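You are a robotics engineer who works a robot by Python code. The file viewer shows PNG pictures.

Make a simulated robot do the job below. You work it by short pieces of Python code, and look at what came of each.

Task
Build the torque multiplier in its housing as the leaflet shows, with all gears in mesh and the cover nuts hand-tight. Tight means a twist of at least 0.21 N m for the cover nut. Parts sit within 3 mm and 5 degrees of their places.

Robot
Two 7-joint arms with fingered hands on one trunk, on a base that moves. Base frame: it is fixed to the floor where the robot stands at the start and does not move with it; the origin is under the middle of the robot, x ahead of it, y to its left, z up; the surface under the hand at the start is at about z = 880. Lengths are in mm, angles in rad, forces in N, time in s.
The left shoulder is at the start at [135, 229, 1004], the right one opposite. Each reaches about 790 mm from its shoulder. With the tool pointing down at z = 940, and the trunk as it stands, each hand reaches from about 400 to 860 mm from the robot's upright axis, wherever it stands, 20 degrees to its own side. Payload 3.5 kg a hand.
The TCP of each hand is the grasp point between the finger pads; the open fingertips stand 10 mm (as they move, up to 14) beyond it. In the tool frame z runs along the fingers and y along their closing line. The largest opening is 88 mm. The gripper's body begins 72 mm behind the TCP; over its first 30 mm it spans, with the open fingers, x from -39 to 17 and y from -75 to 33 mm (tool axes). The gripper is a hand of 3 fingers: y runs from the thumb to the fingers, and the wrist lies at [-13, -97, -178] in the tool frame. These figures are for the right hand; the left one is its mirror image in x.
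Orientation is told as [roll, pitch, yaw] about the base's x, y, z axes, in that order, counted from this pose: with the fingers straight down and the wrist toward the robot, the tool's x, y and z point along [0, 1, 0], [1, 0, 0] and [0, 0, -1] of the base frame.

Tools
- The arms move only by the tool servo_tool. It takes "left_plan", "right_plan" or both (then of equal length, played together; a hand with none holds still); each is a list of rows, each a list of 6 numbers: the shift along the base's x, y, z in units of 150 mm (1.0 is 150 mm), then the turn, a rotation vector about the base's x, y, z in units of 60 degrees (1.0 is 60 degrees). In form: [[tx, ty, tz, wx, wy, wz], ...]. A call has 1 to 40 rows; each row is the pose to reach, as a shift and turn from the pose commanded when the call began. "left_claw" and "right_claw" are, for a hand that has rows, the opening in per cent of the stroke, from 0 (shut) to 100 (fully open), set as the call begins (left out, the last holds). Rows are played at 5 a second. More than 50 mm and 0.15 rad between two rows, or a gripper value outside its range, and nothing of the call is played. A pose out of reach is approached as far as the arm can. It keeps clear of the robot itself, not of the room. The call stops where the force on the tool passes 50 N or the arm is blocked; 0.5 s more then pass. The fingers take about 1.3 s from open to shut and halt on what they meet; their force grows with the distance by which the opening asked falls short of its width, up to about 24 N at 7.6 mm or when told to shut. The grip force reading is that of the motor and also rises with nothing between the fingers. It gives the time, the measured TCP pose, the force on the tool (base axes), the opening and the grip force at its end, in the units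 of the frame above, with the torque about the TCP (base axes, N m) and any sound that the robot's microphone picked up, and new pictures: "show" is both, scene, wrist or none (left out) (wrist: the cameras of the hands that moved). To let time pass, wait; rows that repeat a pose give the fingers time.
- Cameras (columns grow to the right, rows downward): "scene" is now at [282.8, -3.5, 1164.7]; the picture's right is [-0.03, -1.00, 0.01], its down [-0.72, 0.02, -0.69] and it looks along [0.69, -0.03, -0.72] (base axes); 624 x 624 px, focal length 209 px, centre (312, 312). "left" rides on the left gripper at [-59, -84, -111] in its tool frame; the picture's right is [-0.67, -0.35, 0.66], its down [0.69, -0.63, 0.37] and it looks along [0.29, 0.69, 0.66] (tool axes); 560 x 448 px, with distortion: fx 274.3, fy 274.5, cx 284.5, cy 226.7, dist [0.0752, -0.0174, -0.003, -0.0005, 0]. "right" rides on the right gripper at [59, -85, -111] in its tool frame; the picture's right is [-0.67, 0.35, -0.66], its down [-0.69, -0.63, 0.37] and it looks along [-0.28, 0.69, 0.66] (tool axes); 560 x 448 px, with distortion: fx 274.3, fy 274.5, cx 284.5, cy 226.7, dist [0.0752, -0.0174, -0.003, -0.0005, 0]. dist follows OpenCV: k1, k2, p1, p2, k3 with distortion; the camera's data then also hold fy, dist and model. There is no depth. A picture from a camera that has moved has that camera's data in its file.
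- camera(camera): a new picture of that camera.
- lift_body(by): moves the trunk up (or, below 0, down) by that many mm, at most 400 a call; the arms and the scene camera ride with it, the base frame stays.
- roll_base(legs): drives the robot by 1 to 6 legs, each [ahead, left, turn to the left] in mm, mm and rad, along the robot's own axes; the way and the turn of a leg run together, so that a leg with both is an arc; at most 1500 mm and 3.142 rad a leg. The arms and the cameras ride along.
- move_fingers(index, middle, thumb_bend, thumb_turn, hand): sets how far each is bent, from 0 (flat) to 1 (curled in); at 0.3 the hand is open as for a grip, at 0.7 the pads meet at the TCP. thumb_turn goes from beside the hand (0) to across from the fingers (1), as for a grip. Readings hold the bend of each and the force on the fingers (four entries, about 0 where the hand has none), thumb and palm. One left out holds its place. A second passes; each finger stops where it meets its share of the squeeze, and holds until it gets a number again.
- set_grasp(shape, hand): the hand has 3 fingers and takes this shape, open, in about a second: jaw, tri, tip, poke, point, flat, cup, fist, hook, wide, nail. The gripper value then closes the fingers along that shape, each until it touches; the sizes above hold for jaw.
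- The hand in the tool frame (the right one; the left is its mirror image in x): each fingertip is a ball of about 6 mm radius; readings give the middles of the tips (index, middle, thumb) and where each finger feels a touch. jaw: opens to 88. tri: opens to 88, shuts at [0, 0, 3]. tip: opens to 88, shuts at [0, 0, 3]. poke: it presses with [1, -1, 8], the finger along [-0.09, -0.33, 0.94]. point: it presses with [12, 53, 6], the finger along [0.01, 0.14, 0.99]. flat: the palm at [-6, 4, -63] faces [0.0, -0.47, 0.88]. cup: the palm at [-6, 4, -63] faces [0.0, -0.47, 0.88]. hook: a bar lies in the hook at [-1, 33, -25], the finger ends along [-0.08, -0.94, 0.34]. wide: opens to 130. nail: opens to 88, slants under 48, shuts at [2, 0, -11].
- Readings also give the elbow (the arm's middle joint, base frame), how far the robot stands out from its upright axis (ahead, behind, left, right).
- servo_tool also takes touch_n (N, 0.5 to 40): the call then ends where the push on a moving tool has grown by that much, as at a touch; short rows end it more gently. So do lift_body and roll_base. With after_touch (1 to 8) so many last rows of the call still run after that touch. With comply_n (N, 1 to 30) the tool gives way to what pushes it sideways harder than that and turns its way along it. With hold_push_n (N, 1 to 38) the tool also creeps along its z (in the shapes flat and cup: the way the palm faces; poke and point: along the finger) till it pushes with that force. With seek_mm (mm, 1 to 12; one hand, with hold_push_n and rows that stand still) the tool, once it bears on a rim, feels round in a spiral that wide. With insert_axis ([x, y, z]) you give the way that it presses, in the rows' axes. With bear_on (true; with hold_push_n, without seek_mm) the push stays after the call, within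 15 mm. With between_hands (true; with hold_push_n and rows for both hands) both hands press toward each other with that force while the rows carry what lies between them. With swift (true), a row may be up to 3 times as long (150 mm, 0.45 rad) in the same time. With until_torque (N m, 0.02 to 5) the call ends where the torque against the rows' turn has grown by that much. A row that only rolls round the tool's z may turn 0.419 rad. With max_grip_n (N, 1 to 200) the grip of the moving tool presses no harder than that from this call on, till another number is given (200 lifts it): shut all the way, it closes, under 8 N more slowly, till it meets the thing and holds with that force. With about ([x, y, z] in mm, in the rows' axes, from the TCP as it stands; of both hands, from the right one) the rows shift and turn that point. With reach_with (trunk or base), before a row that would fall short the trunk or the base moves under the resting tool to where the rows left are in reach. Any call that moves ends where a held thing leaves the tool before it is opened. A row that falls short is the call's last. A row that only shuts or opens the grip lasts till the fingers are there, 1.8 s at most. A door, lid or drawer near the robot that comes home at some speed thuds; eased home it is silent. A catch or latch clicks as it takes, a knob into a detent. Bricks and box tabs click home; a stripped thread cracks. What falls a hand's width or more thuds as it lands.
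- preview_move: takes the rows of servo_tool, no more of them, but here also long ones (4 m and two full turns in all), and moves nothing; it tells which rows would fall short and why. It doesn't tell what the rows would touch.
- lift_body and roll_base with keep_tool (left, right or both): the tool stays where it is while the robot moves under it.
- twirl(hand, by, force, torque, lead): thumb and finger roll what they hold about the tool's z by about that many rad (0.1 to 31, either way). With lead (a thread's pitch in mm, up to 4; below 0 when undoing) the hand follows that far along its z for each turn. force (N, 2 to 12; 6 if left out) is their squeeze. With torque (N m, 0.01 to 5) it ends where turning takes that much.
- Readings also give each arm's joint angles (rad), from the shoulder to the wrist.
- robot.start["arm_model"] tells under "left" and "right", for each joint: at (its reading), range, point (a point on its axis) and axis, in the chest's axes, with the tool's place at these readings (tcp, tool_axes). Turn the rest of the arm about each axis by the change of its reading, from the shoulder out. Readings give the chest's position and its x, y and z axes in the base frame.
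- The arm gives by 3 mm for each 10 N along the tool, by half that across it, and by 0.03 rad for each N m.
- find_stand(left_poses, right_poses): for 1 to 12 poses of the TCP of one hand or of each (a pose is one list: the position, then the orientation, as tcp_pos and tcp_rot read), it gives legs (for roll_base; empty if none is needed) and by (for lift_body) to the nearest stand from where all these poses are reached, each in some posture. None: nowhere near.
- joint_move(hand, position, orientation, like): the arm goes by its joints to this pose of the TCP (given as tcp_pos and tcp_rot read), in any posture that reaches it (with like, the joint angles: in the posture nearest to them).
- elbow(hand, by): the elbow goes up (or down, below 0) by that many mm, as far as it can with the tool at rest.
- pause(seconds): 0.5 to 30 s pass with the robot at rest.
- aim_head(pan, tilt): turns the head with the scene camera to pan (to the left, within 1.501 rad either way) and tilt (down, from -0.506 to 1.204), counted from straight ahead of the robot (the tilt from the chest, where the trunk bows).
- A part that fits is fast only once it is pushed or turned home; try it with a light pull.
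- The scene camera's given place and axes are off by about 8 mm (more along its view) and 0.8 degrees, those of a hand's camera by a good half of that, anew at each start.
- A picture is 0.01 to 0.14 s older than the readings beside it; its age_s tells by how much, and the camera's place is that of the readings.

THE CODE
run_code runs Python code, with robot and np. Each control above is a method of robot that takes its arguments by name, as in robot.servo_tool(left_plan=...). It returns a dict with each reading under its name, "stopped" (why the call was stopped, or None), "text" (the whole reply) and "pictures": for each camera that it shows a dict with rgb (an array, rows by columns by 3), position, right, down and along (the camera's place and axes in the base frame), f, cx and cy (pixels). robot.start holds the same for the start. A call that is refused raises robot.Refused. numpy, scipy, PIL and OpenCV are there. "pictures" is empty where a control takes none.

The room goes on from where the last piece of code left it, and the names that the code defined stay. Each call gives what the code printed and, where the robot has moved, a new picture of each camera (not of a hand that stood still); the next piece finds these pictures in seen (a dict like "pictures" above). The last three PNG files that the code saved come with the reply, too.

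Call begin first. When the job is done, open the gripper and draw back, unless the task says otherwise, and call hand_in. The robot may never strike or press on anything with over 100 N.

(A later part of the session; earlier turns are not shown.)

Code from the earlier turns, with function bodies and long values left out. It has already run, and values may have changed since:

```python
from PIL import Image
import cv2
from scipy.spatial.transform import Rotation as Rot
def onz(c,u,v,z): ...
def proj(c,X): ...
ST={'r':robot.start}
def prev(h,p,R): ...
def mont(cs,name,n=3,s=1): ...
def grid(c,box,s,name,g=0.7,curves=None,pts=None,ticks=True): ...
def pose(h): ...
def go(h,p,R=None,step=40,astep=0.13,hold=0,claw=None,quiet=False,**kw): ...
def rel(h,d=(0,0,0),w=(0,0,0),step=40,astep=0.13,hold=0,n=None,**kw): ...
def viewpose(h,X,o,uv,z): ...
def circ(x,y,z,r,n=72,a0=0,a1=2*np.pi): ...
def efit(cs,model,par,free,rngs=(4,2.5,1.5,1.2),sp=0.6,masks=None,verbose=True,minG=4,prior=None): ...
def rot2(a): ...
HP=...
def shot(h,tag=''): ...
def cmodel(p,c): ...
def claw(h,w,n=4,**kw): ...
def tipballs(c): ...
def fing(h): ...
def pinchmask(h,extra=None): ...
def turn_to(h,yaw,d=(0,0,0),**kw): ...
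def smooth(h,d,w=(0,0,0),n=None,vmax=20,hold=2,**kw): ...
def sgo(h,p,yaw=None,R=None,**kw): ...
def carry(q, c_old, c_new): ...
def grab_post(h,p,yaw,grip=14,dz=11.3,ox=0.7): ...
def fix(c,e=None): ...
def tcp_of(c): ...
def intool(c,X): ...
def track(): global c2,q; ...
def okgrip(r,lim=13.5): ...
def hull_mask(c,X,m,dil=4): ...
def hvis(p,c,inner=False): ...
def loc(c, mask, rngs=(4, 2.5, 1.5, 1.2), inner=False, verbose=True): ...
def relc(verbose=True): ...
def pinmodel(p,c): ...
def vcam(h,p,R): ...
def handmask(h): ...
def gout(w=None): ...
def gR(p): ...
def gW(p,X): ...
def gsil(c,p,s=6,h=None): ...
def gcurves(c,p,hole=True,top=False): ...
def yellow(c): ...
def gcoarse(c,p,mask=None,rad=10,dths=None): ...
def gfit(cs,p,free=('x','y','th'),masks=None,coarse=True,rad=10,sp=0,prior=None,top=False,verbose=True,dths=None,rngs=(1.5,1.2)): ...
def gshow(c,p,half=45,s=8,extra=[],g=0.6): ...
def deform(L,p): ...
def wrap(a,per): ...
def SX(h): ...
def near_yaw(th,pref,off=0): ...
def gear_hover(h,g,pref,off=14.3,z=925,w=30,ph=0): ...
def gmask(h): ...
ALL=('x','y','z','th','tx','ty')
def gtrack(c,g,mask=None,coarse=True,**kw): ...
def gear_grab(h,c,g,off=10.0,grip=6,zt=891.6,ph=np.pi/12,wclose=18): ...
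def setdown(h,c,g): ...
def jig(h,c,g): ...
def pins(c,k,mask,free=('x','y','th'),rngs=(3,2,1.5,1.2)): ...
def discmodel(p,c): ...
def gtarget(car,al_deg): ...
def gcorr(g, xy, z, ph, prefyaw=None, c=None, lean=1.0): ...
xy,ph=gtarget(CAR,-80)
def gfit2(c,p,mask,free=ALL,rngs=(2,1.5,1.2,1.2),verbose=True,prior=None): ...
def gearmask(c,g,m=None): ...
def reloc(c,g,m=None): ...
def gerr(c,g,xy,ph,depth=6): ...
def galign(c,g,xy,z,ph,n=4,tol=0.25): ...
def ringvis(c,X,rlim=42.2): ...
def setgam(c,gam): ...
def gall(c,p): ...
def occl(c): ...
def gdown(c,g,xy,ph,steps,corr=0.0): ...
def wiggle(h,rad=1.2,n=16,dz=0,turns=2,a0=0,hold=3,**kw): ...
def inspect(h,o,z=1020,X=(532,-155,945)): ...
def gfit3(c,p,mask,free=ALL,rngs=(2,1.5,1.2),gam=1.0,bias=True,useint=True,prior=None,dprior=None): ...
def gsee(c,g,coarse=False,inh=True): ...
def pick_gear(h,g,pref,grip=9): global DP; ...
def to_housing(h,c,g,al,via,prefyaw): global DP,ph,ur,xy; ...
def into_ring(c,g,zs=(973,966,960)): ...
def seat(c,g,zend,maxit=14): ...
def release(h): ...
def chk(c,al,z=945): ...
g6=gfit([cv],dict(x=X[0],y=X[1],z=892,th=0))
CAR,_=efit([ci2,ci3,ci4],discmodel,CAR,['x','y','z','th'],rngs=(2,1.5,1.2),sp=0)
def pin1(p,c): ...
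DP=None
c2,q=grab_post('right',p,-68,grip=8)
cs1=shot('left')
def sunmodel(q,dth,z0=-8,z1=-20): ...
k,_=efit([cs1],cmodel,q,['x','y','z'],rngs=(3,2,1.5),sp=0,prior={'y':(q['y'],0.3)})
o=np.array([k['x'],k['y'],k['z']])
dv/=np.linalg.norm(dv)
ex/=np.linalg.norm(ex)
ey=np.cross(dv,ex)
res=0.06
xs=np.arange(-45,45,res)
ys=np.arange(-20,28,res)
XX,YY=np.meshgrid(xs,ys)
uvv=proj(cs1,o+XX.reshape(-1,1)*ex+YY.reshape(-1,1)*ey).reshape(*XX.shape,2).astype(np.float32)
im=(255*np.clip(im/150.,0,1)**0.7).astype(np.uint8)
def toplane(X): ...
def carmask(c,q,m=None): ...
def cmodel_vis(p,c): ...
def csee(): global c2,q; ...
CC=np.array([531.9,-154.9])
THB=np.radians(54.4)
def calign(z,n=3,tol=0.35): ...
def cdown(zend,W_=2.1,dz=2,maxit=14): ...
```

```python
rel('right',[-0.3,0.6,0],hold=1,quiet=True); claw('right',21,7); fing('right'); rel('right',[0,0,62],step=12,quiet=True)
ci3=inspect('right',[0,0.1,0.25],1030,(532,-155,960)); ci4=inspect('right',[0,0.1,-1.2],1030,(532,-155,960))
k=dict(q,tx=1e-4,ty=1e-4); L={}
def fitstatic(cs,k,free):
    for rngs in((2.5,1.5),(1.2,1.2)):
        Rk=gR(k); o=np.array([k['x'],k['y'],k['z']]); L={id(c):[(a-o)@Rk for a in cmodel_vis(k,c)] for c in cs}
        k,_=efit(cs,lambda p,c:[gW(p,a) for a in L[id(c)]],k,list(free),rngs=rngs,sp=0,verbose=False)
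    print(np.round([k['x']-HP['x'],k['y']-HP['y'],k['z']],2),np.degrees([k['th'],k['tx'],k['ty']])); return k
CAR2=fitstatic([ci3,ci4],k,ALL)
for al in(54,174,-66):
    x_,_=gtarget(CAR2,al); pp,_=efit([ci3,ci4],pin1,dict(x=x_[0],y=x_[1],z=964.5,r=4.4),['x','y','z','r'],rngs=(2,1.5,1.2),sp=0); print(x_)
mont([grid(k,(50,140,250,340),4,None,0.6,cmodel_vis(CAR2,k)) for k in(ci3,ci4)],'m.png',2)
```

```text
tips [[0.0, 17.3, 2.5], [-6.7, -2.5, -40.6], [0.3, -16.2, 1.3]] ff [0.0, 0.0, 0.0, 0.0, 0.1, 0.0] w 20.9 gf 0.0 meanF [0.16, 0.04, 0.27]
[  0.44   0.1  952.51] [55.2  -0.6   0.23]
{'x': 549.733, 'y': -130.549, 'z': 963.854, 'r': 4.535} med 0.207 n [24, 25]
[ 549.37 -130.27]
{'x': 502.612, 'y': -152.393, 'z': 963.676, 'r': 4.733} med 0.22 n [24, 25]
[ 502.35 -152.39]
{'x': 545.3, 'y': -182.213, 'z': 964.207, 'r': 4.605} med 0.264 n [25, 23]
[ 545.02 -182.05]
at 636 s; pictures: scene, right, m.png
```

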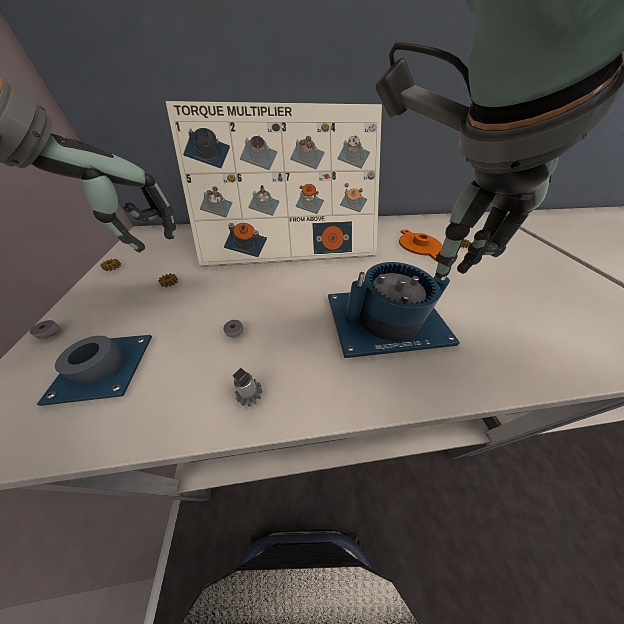

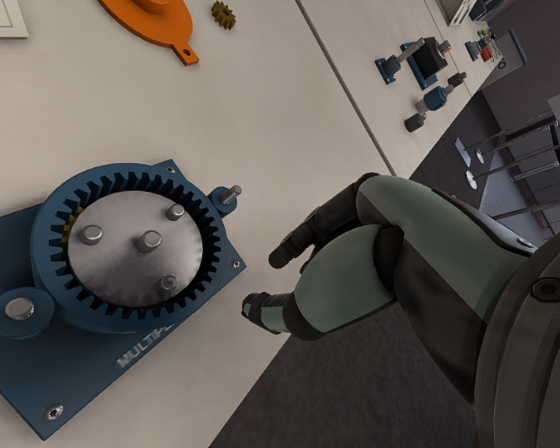

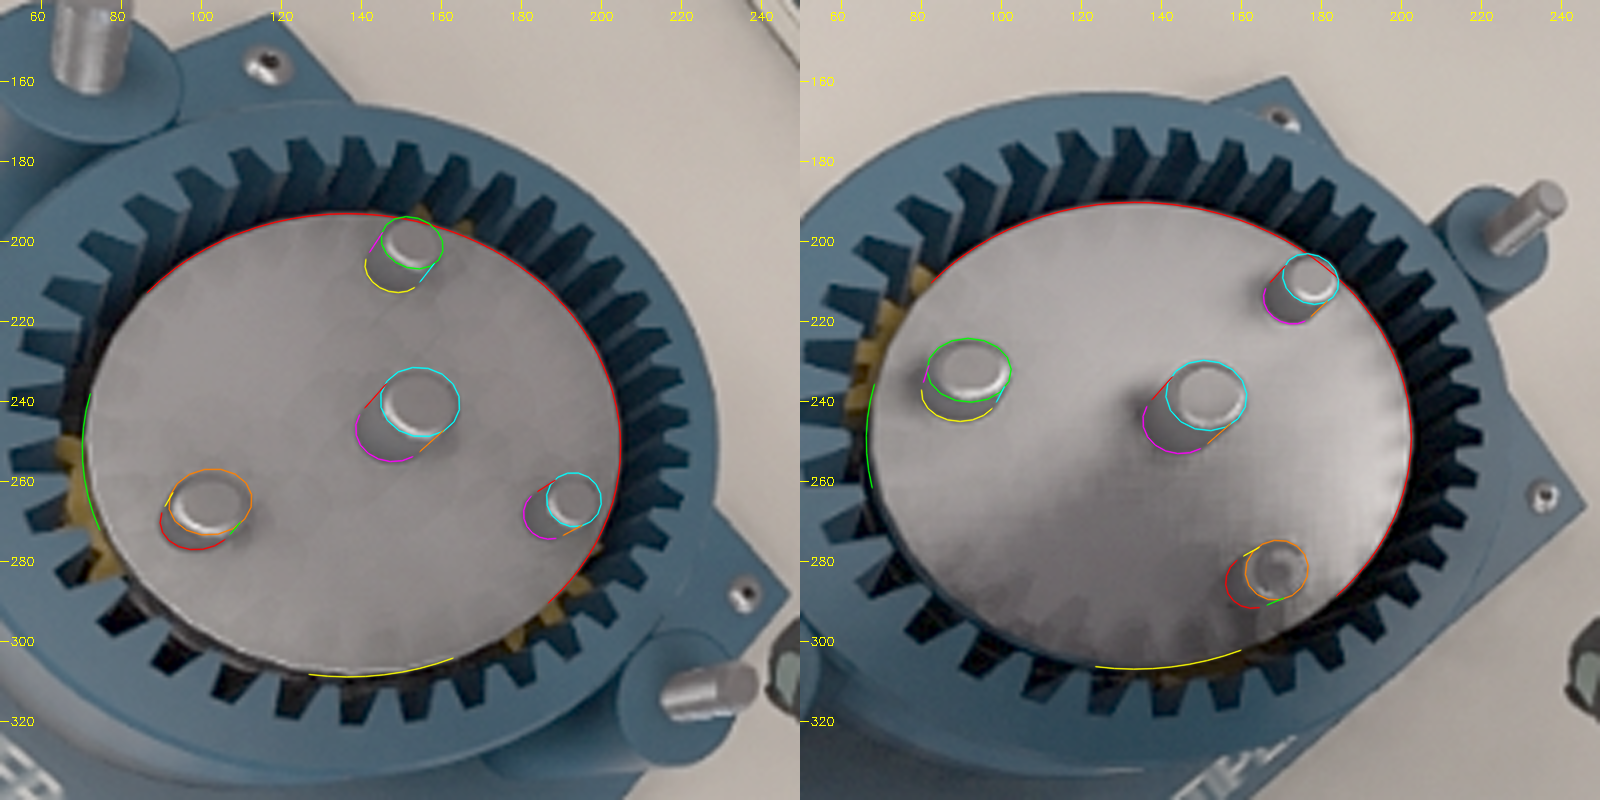

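```python
import inspect as _ins
names=['pick_gear','gear_hover','gear_grab','gsee','gtarget','to_housing','galign','gcorr','gerr','into_ring','gdown','seat','release','chk','gfit','gfit3','gshow','go','rel','smooth','sgo','turn_to','claw','wiggle','inspect','loc','shot','viewpose','grid','efit','findedges','score']
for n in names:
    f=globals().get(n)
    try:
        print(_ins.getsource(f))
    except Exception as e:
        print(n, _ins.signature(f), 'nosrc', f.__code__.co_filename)
print(CAR, CAR2, HP, DP)
```

```text
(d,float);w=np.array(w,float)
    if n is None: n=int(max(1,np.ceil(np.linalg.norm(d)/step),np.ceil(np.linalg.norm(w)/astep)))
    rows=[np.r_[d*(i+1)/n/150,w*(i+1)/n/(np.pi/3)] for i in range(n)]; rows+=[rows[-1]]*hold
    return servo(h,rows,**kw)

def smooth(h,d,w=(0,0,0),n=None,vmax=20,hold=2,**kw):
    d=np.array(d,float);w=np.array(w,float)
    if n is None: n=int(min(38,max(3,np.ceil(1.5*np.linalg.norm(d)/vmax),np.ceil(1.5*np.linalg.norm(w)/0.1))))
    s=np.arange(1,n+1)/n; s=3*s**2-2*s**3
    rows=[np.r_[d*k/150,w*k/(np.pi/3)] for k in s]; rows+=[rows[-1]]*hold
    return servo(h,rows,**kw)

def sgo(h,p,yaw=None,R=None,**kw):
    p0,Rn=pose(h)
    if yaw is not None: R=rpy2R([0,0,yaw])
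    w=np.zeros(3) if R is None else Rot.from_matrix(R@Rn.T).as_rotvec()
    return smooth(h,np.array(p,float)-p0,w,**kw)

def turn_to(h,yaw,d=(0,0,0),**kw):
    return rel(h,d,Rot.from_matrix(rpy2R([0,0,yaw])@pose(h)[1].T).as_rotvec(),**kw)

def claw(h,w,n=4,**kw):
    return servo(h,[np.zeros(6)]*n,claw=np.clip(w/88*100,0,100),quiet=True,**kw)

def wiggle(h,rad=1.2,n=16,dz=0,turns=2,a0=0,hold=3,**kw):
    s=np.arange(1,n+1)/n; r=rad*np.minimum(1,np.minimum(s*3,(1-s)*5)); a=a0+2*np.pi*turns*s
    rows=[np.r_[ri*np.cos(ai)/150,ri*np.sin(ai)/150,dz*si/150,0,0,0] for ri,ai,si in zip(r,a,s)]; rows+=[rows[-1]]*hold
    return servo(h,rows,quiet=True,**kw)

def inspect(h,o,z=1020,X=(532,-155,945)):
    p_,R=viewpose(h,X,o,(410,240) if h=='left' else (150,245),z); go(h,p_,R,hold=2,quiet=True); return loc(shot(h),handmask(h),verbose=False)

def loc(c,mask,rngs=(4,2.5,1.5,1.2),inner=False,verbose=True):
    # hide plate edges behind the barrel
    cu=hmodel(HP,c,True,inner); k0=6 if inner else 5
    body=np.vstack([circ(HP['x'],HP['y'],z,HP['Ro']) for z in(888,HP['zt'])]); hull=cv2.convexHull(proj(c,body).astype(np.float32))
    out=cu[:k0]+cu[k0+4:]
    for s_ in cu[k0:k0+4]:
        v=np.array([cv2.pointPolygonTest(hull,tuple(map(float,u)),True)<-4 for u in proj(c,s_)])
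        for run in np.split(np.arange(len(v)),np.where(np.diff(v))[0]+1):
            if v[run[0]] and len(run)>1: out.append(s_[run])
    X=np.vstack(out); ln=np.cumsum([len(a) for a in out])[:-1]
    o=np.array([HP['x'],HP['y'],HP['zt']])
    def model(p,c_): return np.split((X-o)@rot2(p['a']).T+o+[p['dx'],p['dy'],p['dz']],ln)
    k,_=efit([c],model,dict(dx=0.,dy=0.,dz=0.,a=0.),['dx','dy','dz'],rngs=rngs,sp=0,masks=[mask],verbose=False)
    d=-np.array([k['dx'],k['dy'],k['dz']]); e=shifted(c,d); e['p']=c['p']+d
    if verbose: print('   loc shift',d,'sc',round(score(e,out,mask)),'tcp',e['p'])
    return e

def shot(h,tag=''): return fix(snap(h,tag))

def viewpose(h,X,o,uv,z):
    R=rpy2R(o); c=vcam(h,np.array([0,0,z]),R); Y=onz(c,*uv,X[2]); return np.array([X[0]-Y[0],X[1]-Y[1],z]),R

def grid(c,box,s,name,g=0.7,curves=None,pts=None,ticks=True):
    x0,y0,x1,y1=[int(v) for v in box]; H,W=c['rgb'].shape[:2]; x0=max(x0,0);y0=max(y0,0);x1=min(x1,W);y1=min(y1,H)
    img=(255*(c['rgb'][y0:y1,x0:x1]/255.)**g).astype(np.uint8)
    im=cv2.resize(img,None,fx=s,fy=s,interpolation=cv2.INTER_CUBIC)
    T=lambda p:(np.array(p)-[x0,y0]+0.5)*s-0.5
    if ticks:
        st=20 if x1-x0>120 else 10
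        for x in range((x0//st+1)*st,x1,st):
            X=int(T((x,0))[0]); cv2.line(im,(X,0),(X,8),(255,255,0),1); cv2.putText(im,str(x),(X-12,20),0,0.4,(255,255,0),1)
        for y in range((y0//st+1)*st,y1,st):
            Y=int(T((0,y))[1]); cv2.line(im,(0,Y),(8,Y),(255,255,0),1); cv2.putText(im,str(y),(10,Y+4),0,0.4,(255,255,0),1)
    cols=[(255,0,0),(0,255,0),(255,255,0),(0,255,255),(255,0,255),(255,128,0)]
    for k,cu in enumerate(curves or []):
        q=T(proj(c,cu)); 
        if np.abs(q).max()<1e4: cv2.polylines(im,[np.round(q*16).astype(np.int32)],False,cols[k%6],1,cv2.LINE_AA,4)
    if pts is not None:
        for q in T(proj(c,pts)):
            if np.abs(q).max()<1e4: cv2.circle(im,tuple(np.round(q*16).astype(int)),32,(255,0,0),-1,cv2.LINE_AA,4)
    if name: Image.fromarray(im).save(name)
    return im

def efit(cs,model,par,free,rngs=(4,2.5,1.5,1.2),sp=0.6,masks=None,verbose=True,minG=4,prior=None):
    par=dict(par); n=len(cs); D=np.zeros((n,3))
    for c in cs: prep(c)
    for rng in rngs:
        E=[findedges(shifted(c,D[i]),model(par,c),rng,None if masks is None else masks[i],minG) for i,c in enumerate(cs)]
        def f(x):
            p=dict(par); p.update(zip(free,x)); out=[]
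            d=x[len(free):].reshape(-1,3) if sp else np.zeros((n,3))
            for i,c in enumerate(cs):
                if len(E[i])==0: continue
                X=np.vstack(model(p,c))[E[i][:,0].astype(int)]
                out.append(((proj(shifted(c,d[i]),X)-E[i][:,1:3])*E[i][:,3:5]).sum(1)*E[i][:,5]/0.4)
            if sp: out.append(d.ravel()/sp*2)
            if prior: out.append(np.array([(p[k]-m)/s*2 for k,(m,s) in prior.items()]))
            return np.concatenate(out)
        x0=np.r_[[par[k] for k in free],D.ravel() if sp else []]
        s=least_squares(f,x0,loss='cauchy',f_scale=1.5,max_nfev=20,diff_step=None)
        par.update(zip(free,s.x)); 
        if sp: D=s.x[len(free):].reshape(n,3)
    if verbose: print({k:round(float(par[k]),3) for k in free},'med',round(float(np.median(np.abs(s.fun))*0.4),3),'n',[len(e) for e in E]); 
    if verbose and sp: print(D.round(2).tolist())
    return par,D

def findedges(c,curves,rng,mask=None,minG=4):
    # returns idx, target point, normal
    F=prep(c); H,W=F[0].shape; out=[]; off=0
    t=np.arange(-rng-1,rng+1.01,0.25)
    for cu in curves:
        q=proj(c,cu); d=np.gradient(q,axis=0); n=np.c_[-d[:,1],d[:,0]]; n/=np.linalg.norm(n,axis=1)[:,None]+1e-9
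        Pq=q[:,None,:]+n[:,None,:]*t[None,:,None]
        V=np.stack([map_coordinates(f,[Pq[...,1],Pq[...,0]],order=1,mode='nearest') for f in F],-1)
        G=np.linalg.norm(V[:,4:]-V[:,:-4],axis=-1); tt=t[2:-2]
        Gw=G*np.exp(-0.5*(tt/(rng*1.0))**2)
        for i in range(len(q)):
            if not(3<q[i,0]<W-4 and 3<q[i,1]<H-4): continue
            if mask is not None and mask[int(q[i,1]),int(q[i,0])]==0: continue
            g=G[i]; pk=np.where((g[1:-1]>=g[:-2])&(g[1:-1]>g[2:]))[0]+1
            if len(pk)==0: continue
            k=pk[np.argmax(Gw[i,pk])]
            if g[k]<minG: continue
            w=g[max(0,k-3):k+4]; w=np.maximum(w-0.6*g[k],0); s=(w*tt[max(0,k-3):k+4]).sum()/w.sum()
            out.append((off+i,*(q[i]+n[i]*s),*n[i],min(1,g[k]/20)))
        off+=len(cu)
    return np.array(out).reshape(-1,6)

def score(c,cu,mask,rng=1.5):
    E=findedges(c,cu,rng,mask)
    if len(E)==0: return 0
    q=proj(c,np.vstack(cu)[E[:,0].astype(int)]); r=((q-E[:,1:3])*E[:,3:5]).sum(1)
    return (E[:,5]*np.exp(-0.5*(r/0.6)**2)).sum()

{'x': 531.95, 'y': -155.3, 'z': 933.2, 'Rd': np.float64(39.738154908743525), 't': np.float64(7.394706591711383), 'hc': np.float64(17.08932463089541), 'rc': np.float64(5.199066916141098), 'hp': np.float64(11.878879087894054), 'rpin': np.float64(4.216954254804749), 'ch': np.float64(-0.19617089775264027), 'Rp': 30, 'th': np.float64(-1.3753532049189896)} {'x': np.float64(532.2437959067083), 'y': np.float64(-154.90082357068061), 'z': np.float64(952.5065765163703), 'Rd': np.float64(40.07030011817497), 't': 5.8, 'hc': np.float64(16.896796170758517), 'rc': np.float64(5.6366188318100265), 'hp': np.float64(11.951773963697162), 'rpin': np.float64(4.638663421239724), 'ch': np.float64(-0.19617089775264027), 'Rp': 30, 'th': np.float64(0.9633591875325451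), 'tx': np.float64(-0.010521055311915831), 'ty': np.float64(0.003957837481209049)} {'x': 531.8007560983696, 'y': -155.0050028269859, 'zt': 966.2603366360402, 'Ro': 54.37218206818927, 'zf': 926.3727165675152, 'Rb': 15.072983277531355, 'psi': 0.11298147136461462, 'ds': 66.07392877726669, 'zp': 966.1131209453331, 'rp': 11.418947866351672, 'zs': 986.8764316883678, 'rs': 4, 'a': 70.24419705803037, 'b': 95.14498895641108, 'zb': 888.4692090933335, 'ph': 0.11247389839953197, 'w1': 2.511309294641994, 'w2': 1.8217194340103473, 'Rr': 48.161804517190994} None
at 636 s; pictures: none, as the robot has not moved
```

```python
CAR_A=CAR; CAR=CAR2; DP=None
print(g2, globals().get('g1'))
print(pose('left')[0],pose('right')[0])
rel('right',[0,0,20],quiet=True)
go('right',[600,-400,1050],[0,0,-0.3],quiet=True)
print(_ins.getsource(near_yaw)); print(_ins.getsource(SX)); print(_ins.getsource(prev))
for al in (-65,175,55): 
    x_,p_=gtarget(CAR,al); print(al,x_,np.degrees(p_))
```

```text
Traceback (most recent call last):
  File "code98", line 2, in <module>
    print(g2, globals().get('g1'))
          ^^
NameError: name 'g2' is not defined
at 636 s; pictures: none, as the robot has not moved
```

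```python
print(CAR is CAR2, g6)
print(pose('left')[0],pose('right')[0])
rel('right',[0,0,20],quiet=True)
go('right',[600,-400,1050],[0,0,-0.3],quiet=True)
for al in (-65,175,55): 
    x_,p_=gtarget(CAR,al); print(al,x_,np.degrees(p_))
p_,R_=viewpose('left',(643.6,278.4,892),[0,0,-0.6],(400,260),960); print(p_)
go('left',p_,R_,hold=2,quiet=True); c=shot('left')
grid(c,(280,100,560,380),3,'a.png',curves=[circ(643.6,278.4,892,17.5)])
```

```text
True {'x': np.float64(798.8773892051798), 'y': np.float64(-434.0055624507408), 'z': 892, 'th': np.float64(-0.23249528316134963), 'tx': 0.0, 'ty': 0.0}
[ 560.    199.72 1019.55] [ 479.56 -177.57 1029.78]
-65 [ 545.02 -182.05] -62.75521951996477
175 [ 502.35 -152.39] 179.48613199686386
55 [ 549.37 -130.27] 60.089435210247906
[660.92 315.17 960.  ]
at 640 s; pictures: scene, right, left, a.png
```

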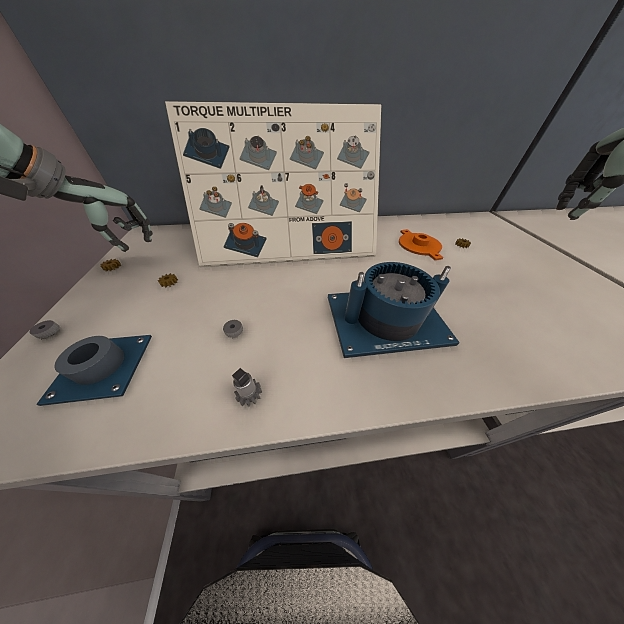

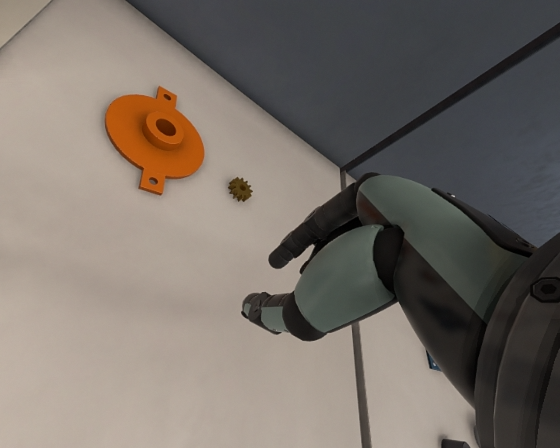

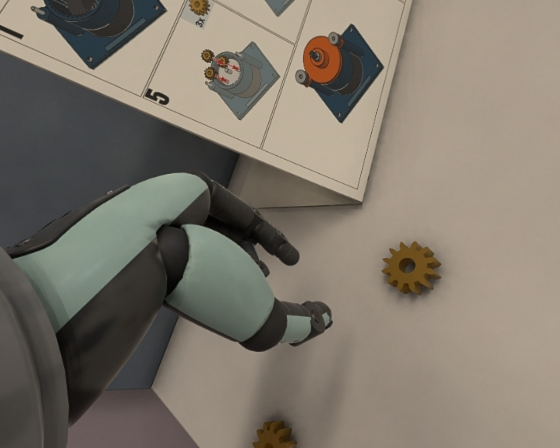

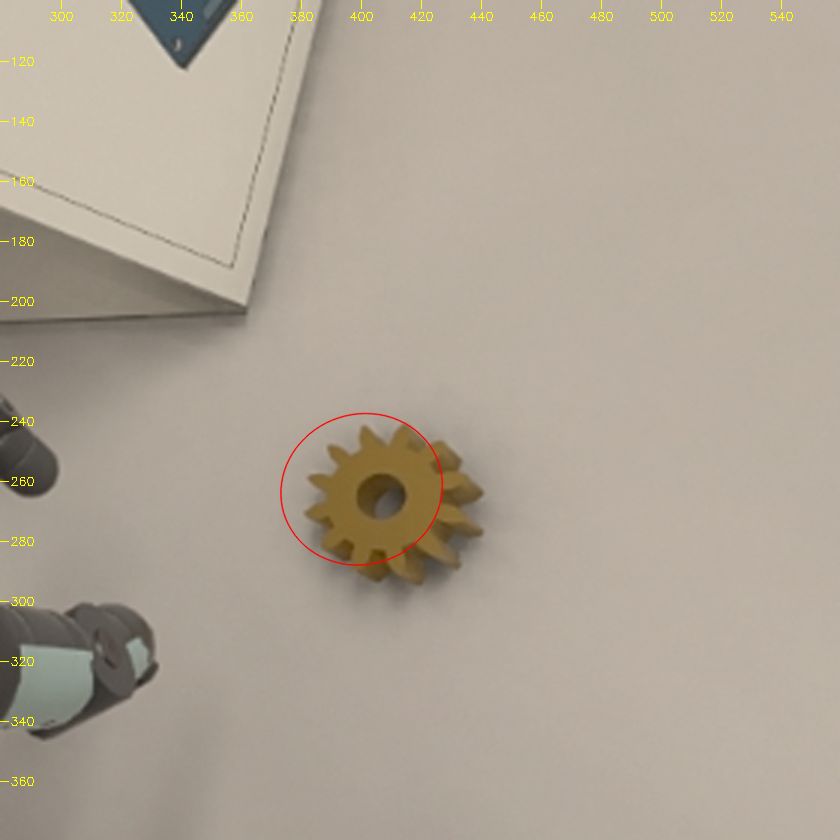

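```python
X=onz(c,406.5,265,892); g2=gfit([c],dict(x=X[0],y=X[1],z=892,th=0),masks=[handmask('left')],rad=5)
X=onz(c,272,440,892); print(X); g1r=X
VG=shot('right')
c1,g1_=pick_gear('left',g2,-30)
Image.fromarray(gshow(c1,g1_)).save('a.png')
```

```text
gear sc 182 pos [637.91 279.27 892.  ] th -1.7 tilt [0. 0.] tool [-40.92   1.49  68.77]
[694.1  424.03 892.  ]
yaw -16.69185063896585 every row is in reach
   gear sc 150 pos [638.97 279.34 892.  ] th -1.5 tilt [0. 0.] tool [-9.51  0.57 32.65]
   gear sc 92 pos [639.24 279.22 892.09] th -1.5 tilt [0. 0.] tool [-10.23   0.4    1.61]
  tips [[0.1, 22.6, 3.5], [7.0, -2.9, -40.1], [-0.3, -22.8, 1.6]] ff [0.1, 0.0, 0.0, 0.0, 0.0, 0.1] w 32.0 gf 0.1 meanF [-0.38, -0.14, 0.27]
   gear sc 87 pos [639.58 279.07 892.08] th -1.6 tilt [0. 0.] tool [-10.15   0.33   0.16]
  tips [[0.7, 15.6, 3.6], [6.8, -2.8, -46.4], [-0.4, -18.0, 1.5]] ff [4.3, 0.0, 0.0, 0.1, 4.5, 0.1] w 19.3 gf 3.7 meanF [0.05, -0.14, 0.03]
   gear sc 95 pos [637.72 278.8  892.13] th 0.0 tilt [0. 0.] tool [-10.9   -1.25   0.08]
at 648 s; pictures: scene, left, a.png
```

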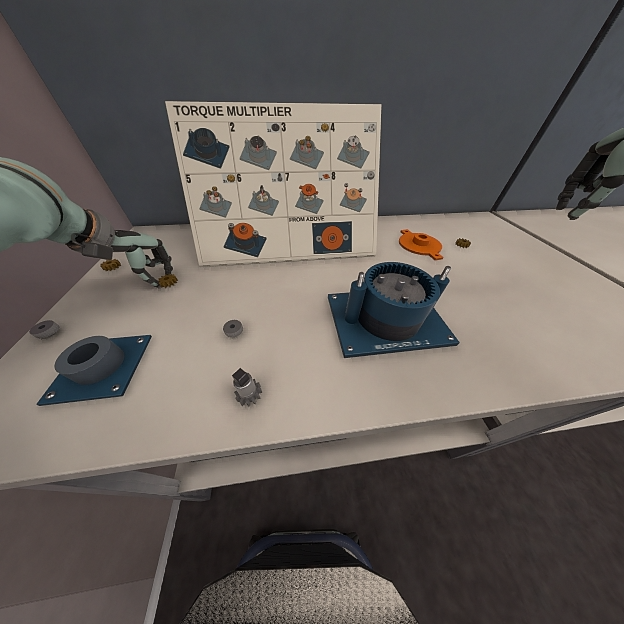

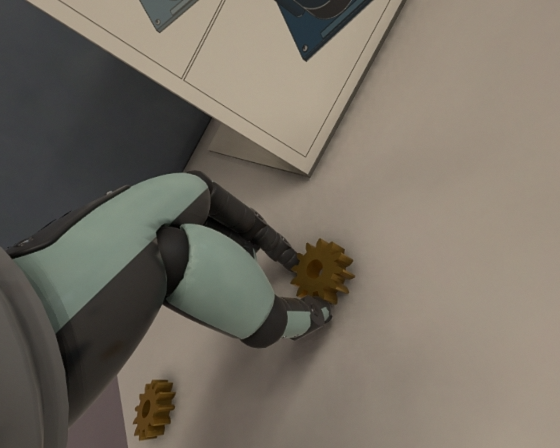

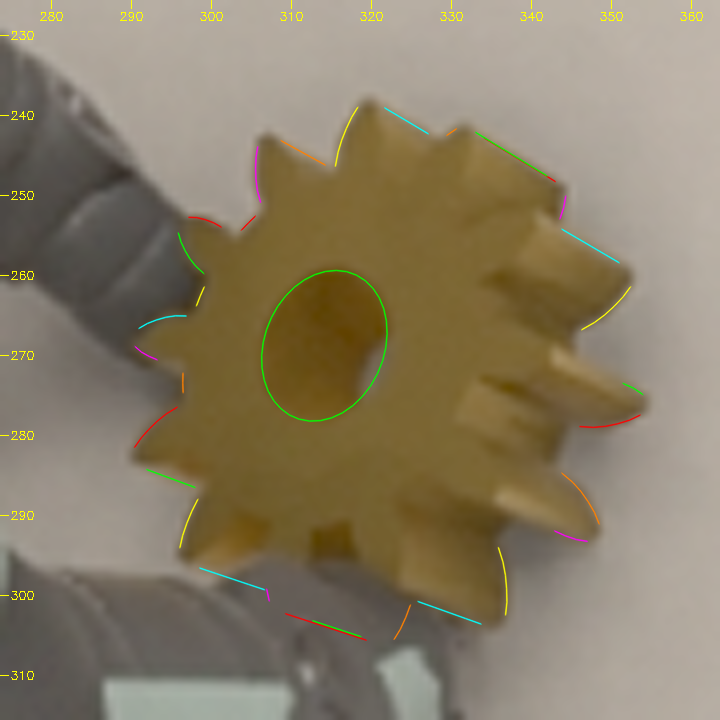

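```python
smooth('left',[0,0,12],vmax=6,quiet=True); c,g=gsee(c1,g1_,True,False); fing('left'); print(g['z'],np.degrees([g['tx'],g['ty']]),g['dist'])
c,g=to_housing('left',c,g,-65,[520,20,1025,-10],12)
Image.fromarray(gshow(c,g,70,6,[circ(*xy,964.4,4.6)])).save('a.png')
```

```text
tips [[0.7, 15.6, 3.6], [6.8, -2.8, -46.4], [-0.4, -18.0, 1.5]] ff [4.6, 0.1, 0.1, 0.0, 4.2, 0.0] w 19.4 gf 4.5 meanF [-0.29, 0.21, -0.71]
902.3703148327505 [ 6.05 -1.72] 147.57513061658892
[ 545.02 -182.05] -62.75521951996477
[-10.8    0.29  10.15] every row is in reach
  tips [[-0.9, 15.4, 2.9], [7.5, -2.3, -49.2], [0.5, -17.3, 1.6]] ff [8.9, 0.0, 0.1, 0.0, 9.0, 0.0] w 20.8 gf 9.0 meanF [0.07, -0.15, -0.37]
  err xy [-0.71  1.79] ztop 987.8 ph -1.4 tilt [2.  1.9] | tool [-10.97  -1.18   1.07] n 179 0.12 dl 0.14 F [0.07, -0.15, -0.37] ff 8.9 9.0
  err xy [ 0.69 -0.07] ztop 980.78 ph -0.6 tilt [0.4 0.6] | tool [-10.96  -1.03   1.53] n 184 0.11 dl 0.2 F [-0.23, -0.07, -0.63] ff 9.1 9.0
at 663 s; pictures: scene, left, a.png
```

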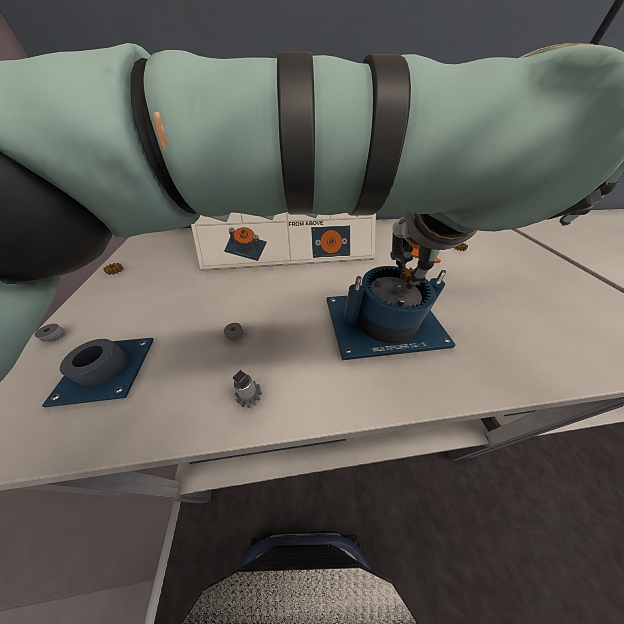

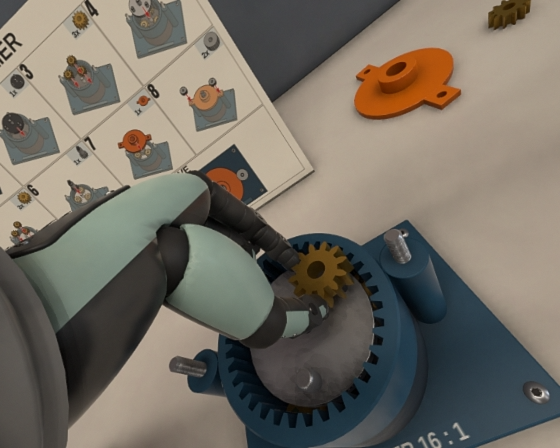

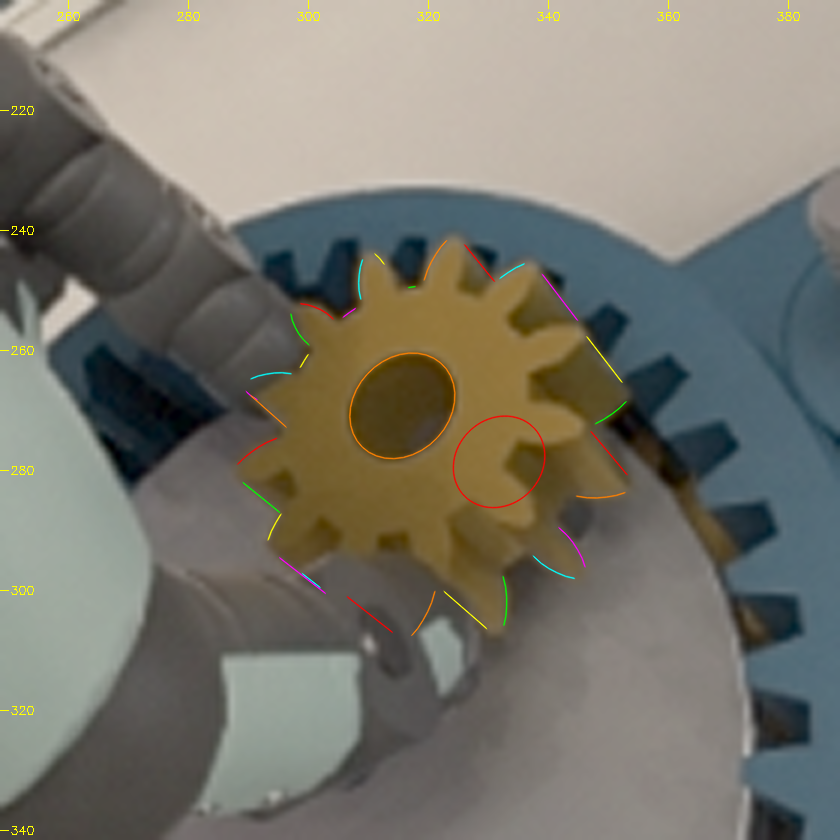

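```python
DP=(g['dist'],0.3); print(DP)
c,g,good=into_ring(c,g,zs=(978.0,)); print(good)
Image.fromarray(gshow(c,g,70,6,[circ(*xy,964.4,4.6)])).save('a.png')
```

```text
(148.0234867018057, 0.3)
  err xy [-0.06 -0.3 ] ztop 977.94 ph -0.6 tilt [0.2 0.7] | tool [-10.96  -1.03   1.55] n 184 0.12 dl 0.16 F [-0.3, 0.15, -0.41] ff 9.0 9.0
  err xy [-0.02 -0.35] ztop 978.44 ph 1.5 tilt [-0.4  0. ] | tool [-11.37  -0.85   1.56] n 179 0.11 dl 0.17 F [0.13, -0.04, -0.87] ff 8.8 9.0
  err xy [ 0.28 -0.39] ztop 977.38 ph 0.0 tilt [0.3 0.1] | tool [-11.37  -0.83   1.58] n 181 0.12 dl 0.14 F [0.45, -0.27, 0.06] ff 9.0 9.0
  err xy [-0.15  0.5 ] ztop 977.46 ph 0.1 tilt [0.3 0.1] | tool [-11.36  -0.82   1.59] n 180 0.12 dl 0.15 F [0.35, 0.09, -0.51] ff 8.8 9.0
  err xy [-0.24  0.53] ztop 977.45 ph 0.1 tilt [0.3 0.2] | tool [-11.36  -0.84   1.57] n 182 0.13 dl 0.15 F [0.07, -0.1, -0.27] ff 8.9 9.0
True
at 668 s; pictures: scene, left, a.png
```

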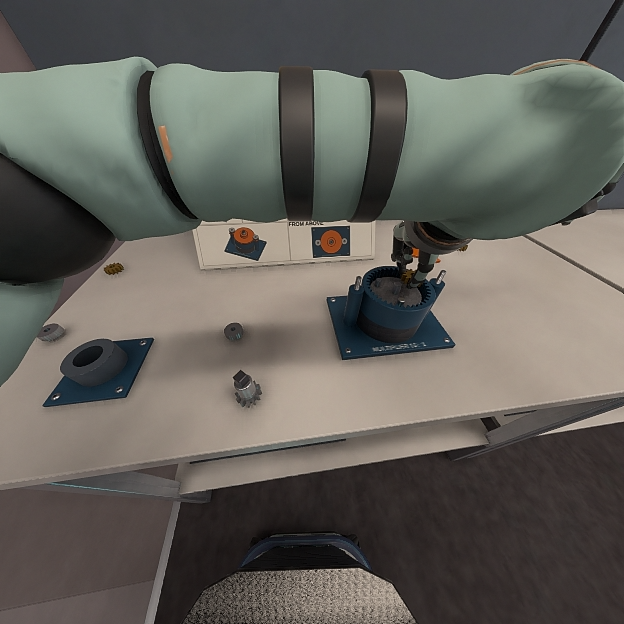

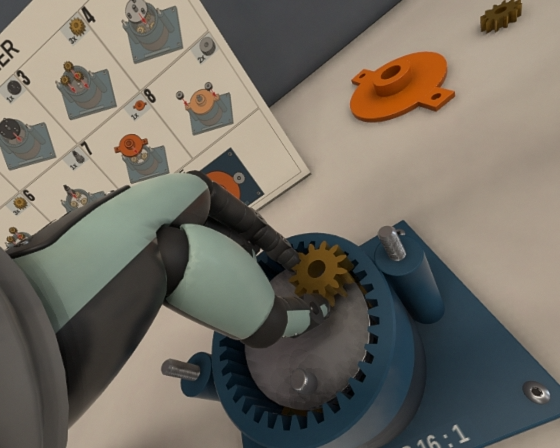

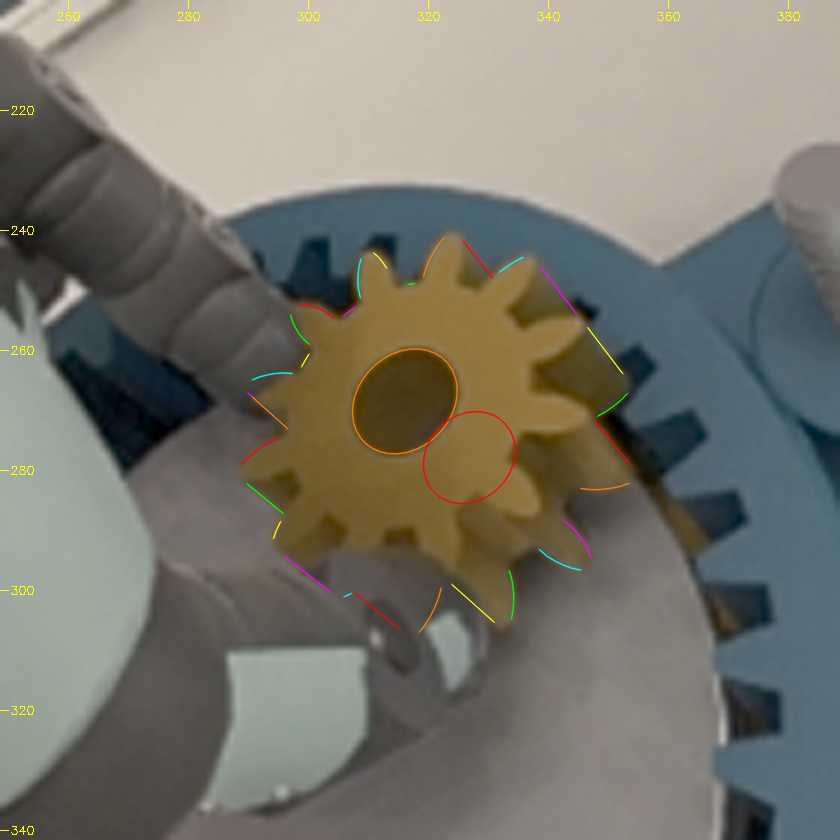

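```python
rel('left',[0.1,-0.3,0],hold=1,quiet=True)
c,g,good=seat(c,g,966.5); print(good)
Image.fromarray(gshow(c,g,70,6,[circ(*xy,964.4,4.6)])).save('a.png')
```

```text
err xy [-0.46 -0.52] ztop 975.06 ph -1.0 tilt [ 0.8 -0.3] | tool [-11.07  -0.97   1.64] n 172 0.11 dl 0.15 F [0.31, -0.18, -0.47] ff 9.2 9.0
  err xy [-0.32 -0.08] ztop 972.91 ph -1.5 tilt [ 0.4 -0.5] | tool [-11.01  -1.04   1.62] n 165 0.11 dl 0.12 F [-0.09, 0.29, -0.78] ff 9.1 9.1
  err xy [-0.44 -0.41] ztop 971.47 ph -1.5 tilt [ 0.7 -0.3] | tool [-11.03  -1.07   1.65] n 165 0.1 dl 0.18 F [-0.14, -0.18, -0.48] ff 9.1 9.1
  err xy [-0.64 -0.86] ztop 969.86 ph 0.2 tilt [1.1 0.8] | tool [-11.44  -1.1    1.6 ] n 158 0.09 dl 0.3 F [-0.05, 0.32, -0.73] ff 8.8 8.6
  err xy [-0.3  -0.75] ztop 967.56 ph 0.1 tilt [1.  0.3] | tool [-11.34  -1.22   1.64] n 153 0.12 dl 0.18 F [-0.52, 0.56, -0.41] ff 8.7 8.9
  err xy [-0.66 -0.71] ztop 966.55 ph 0.4 tilt [ 0.9 -1.8] | tool [-11.29  -1.36   1.8 ] n 145 0.14 dl 0.17 F [0.24, 0.62, -0.75] ff 10.3 8.7
True
at 676 s; pictures: scene, left, a.png
```

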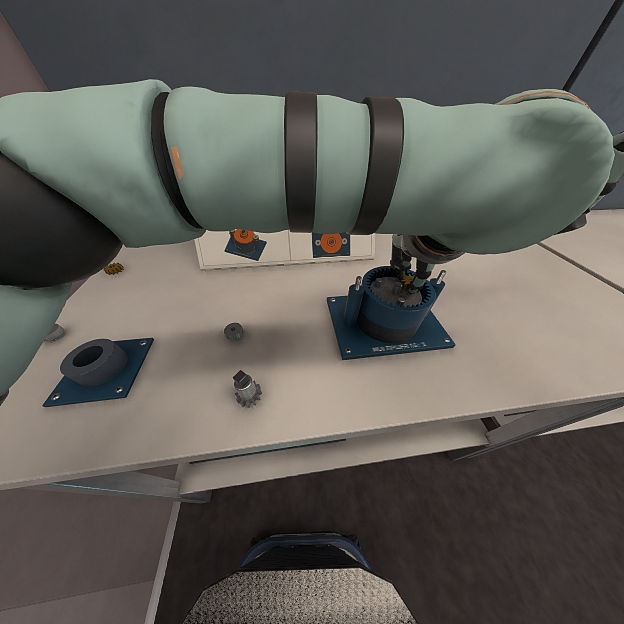

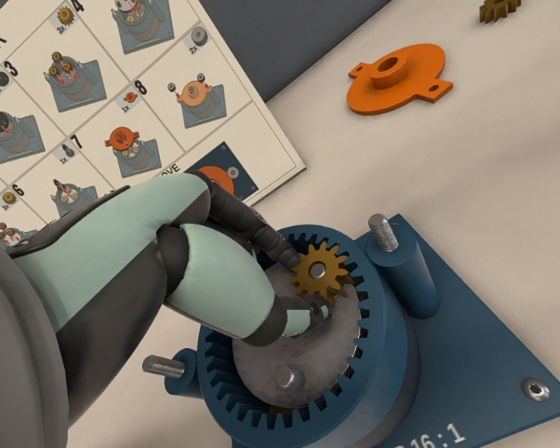

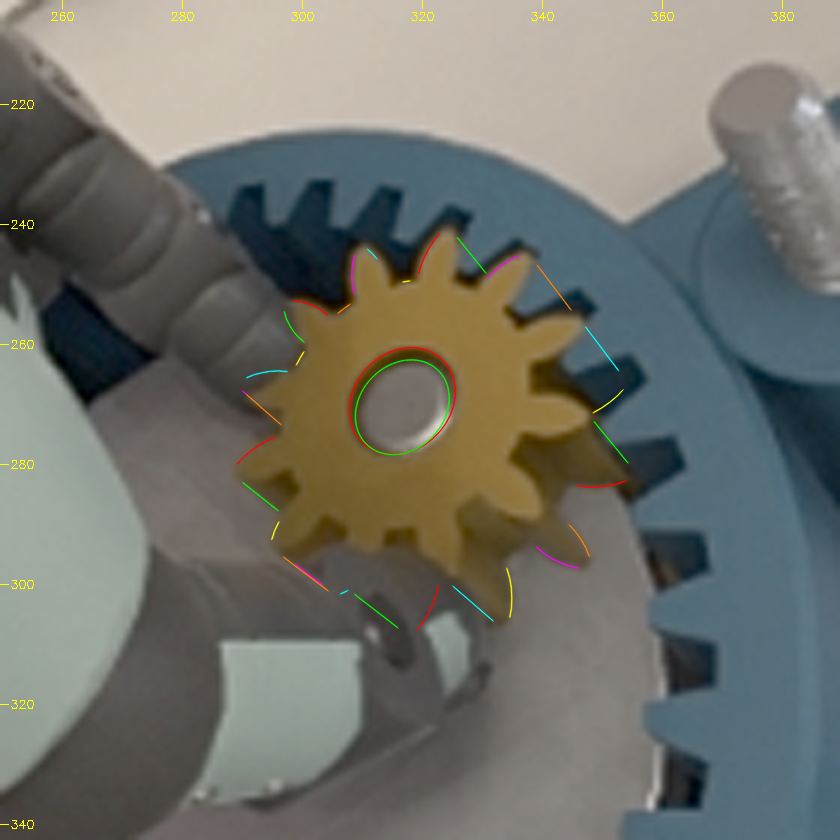

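```python
rel('left',[0.2,0.3,-0.8],hold=2,quiet=True,touch_n=2.5)
release('left'); DP=None
c=inspect('left',[0,0,-0.3],1025,(532,-160,960)); k=chk(c,-65,964.5)
Image.fromarray(gshow(c,k,70,6,[circ(*xy,964.4,4.6)])).save('a.png')
```

```text
tips [[-0.4, 19.9, 3.2], [6.9, -3.3, -39.6], [0.3, -21.7, 3.1]] ff [0.0, 0.0, 0.0, 0.0, 0.0, 0.1] w 28.9 gf 0.2 meanF [0.05, 0.12, -0.08]
-65 [ -0.83   0.17 965.46] ph -1.1 tilt [-0.59 -0.97] 268 0.11
at 685 s; pictures: scene, left, a.png
```

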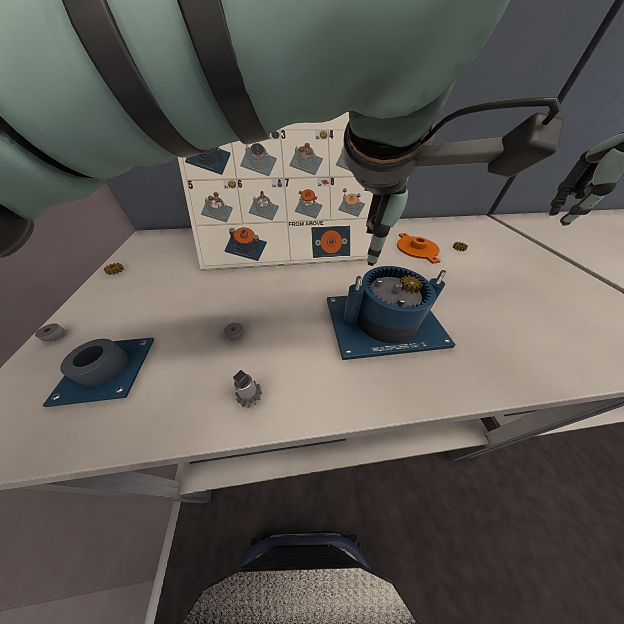

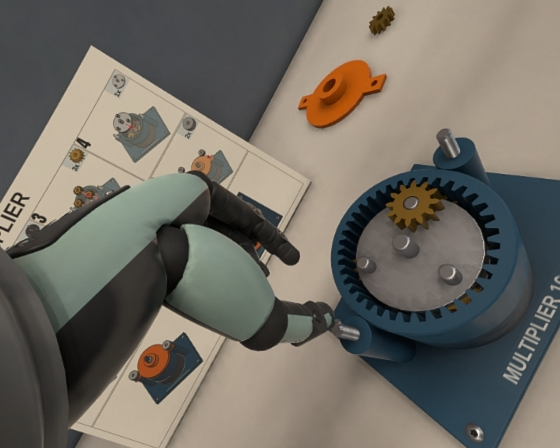

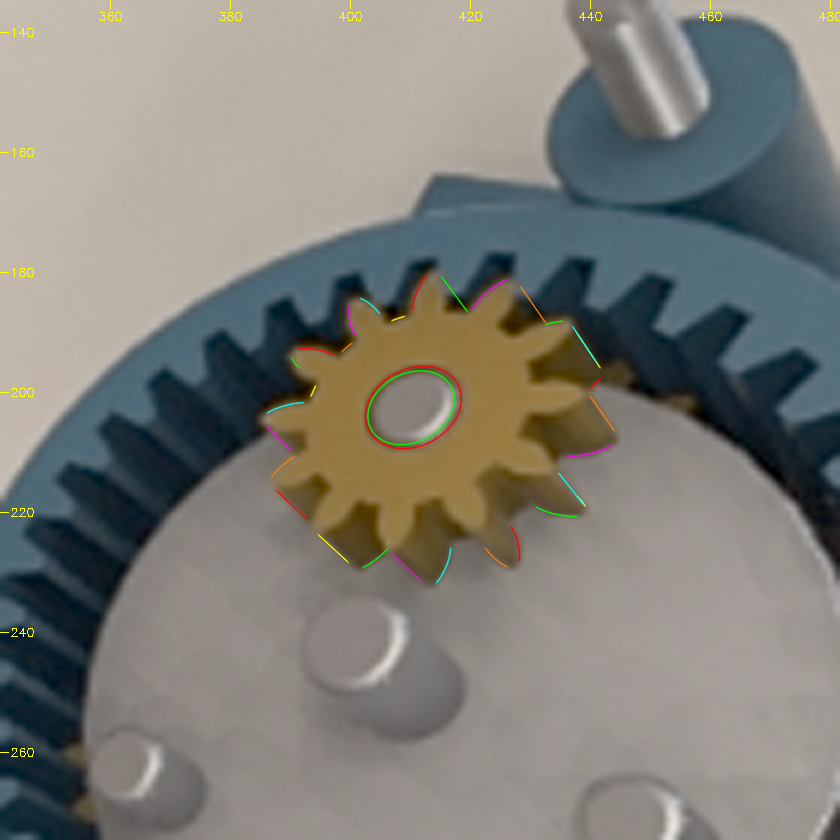

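```python
grid(c,(330,160,510,340),5,'a.png',curves=[circ(*gtarget(CAR,a)[0],964.4,4.6) for a in(-65,55,175)]+[circ(CAR['x'],CAR['y'],969.4,5.6),circ(CAR['x'],CAR['y'],952.5,40)])
cU=c
```

```text
at 685 s; pictures: a.png
```

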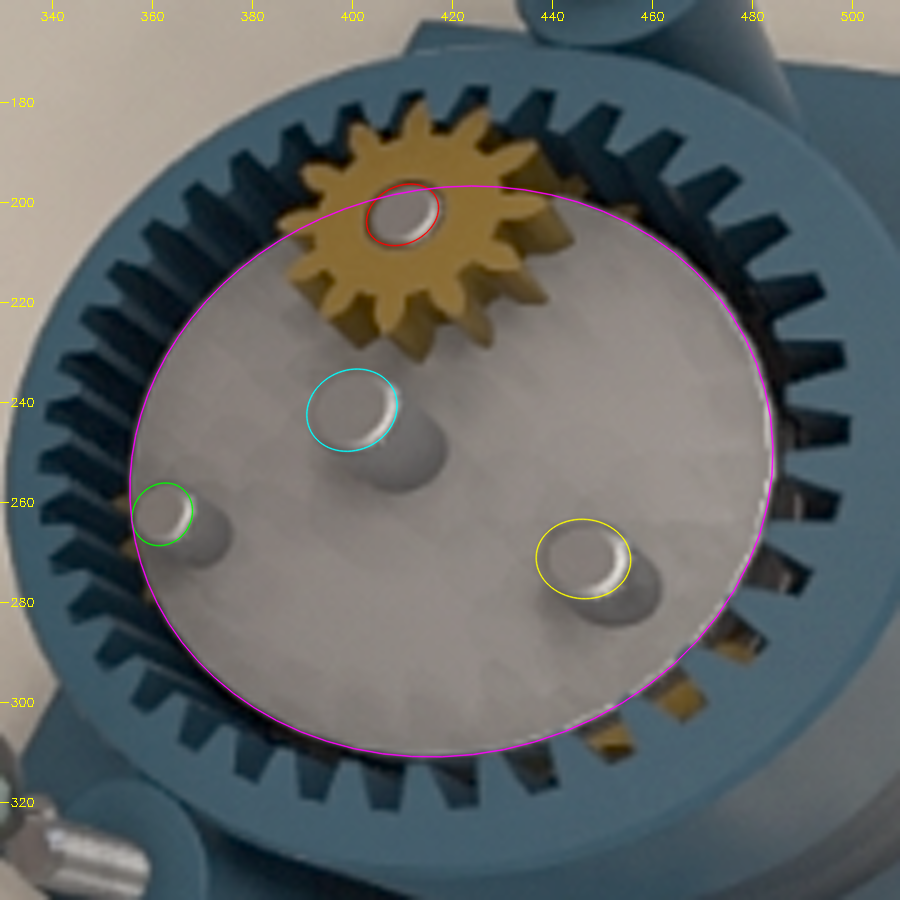

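```python
go('left',[560,200,1030],[0,0,-0.3],quiet=True)
for yw in (0,-15,-30,15): print(yw,prev('left',[698,433,891],[0,0,np.radians(yw)]).split('\n')[0][:200])
p_,R_=viewpose('left',(694,424,892),[0,0,0],(370,275),945); print(p_, prev('left',p_,R_)[:200])
```

```text
0 every row is in reach
-15 every row is in reach
-30 every row is in reach
15 every row is in reach
[690.13 445.17 945.  ] every row is in reach
left fingertips at the last pose, as now bent (base frame): [[711.0, 445.0, 942.0], [688.0, 452.0, 985.0], [670.0, 445.0, 942.0]]
at 688 s; pictures: scene, left
```

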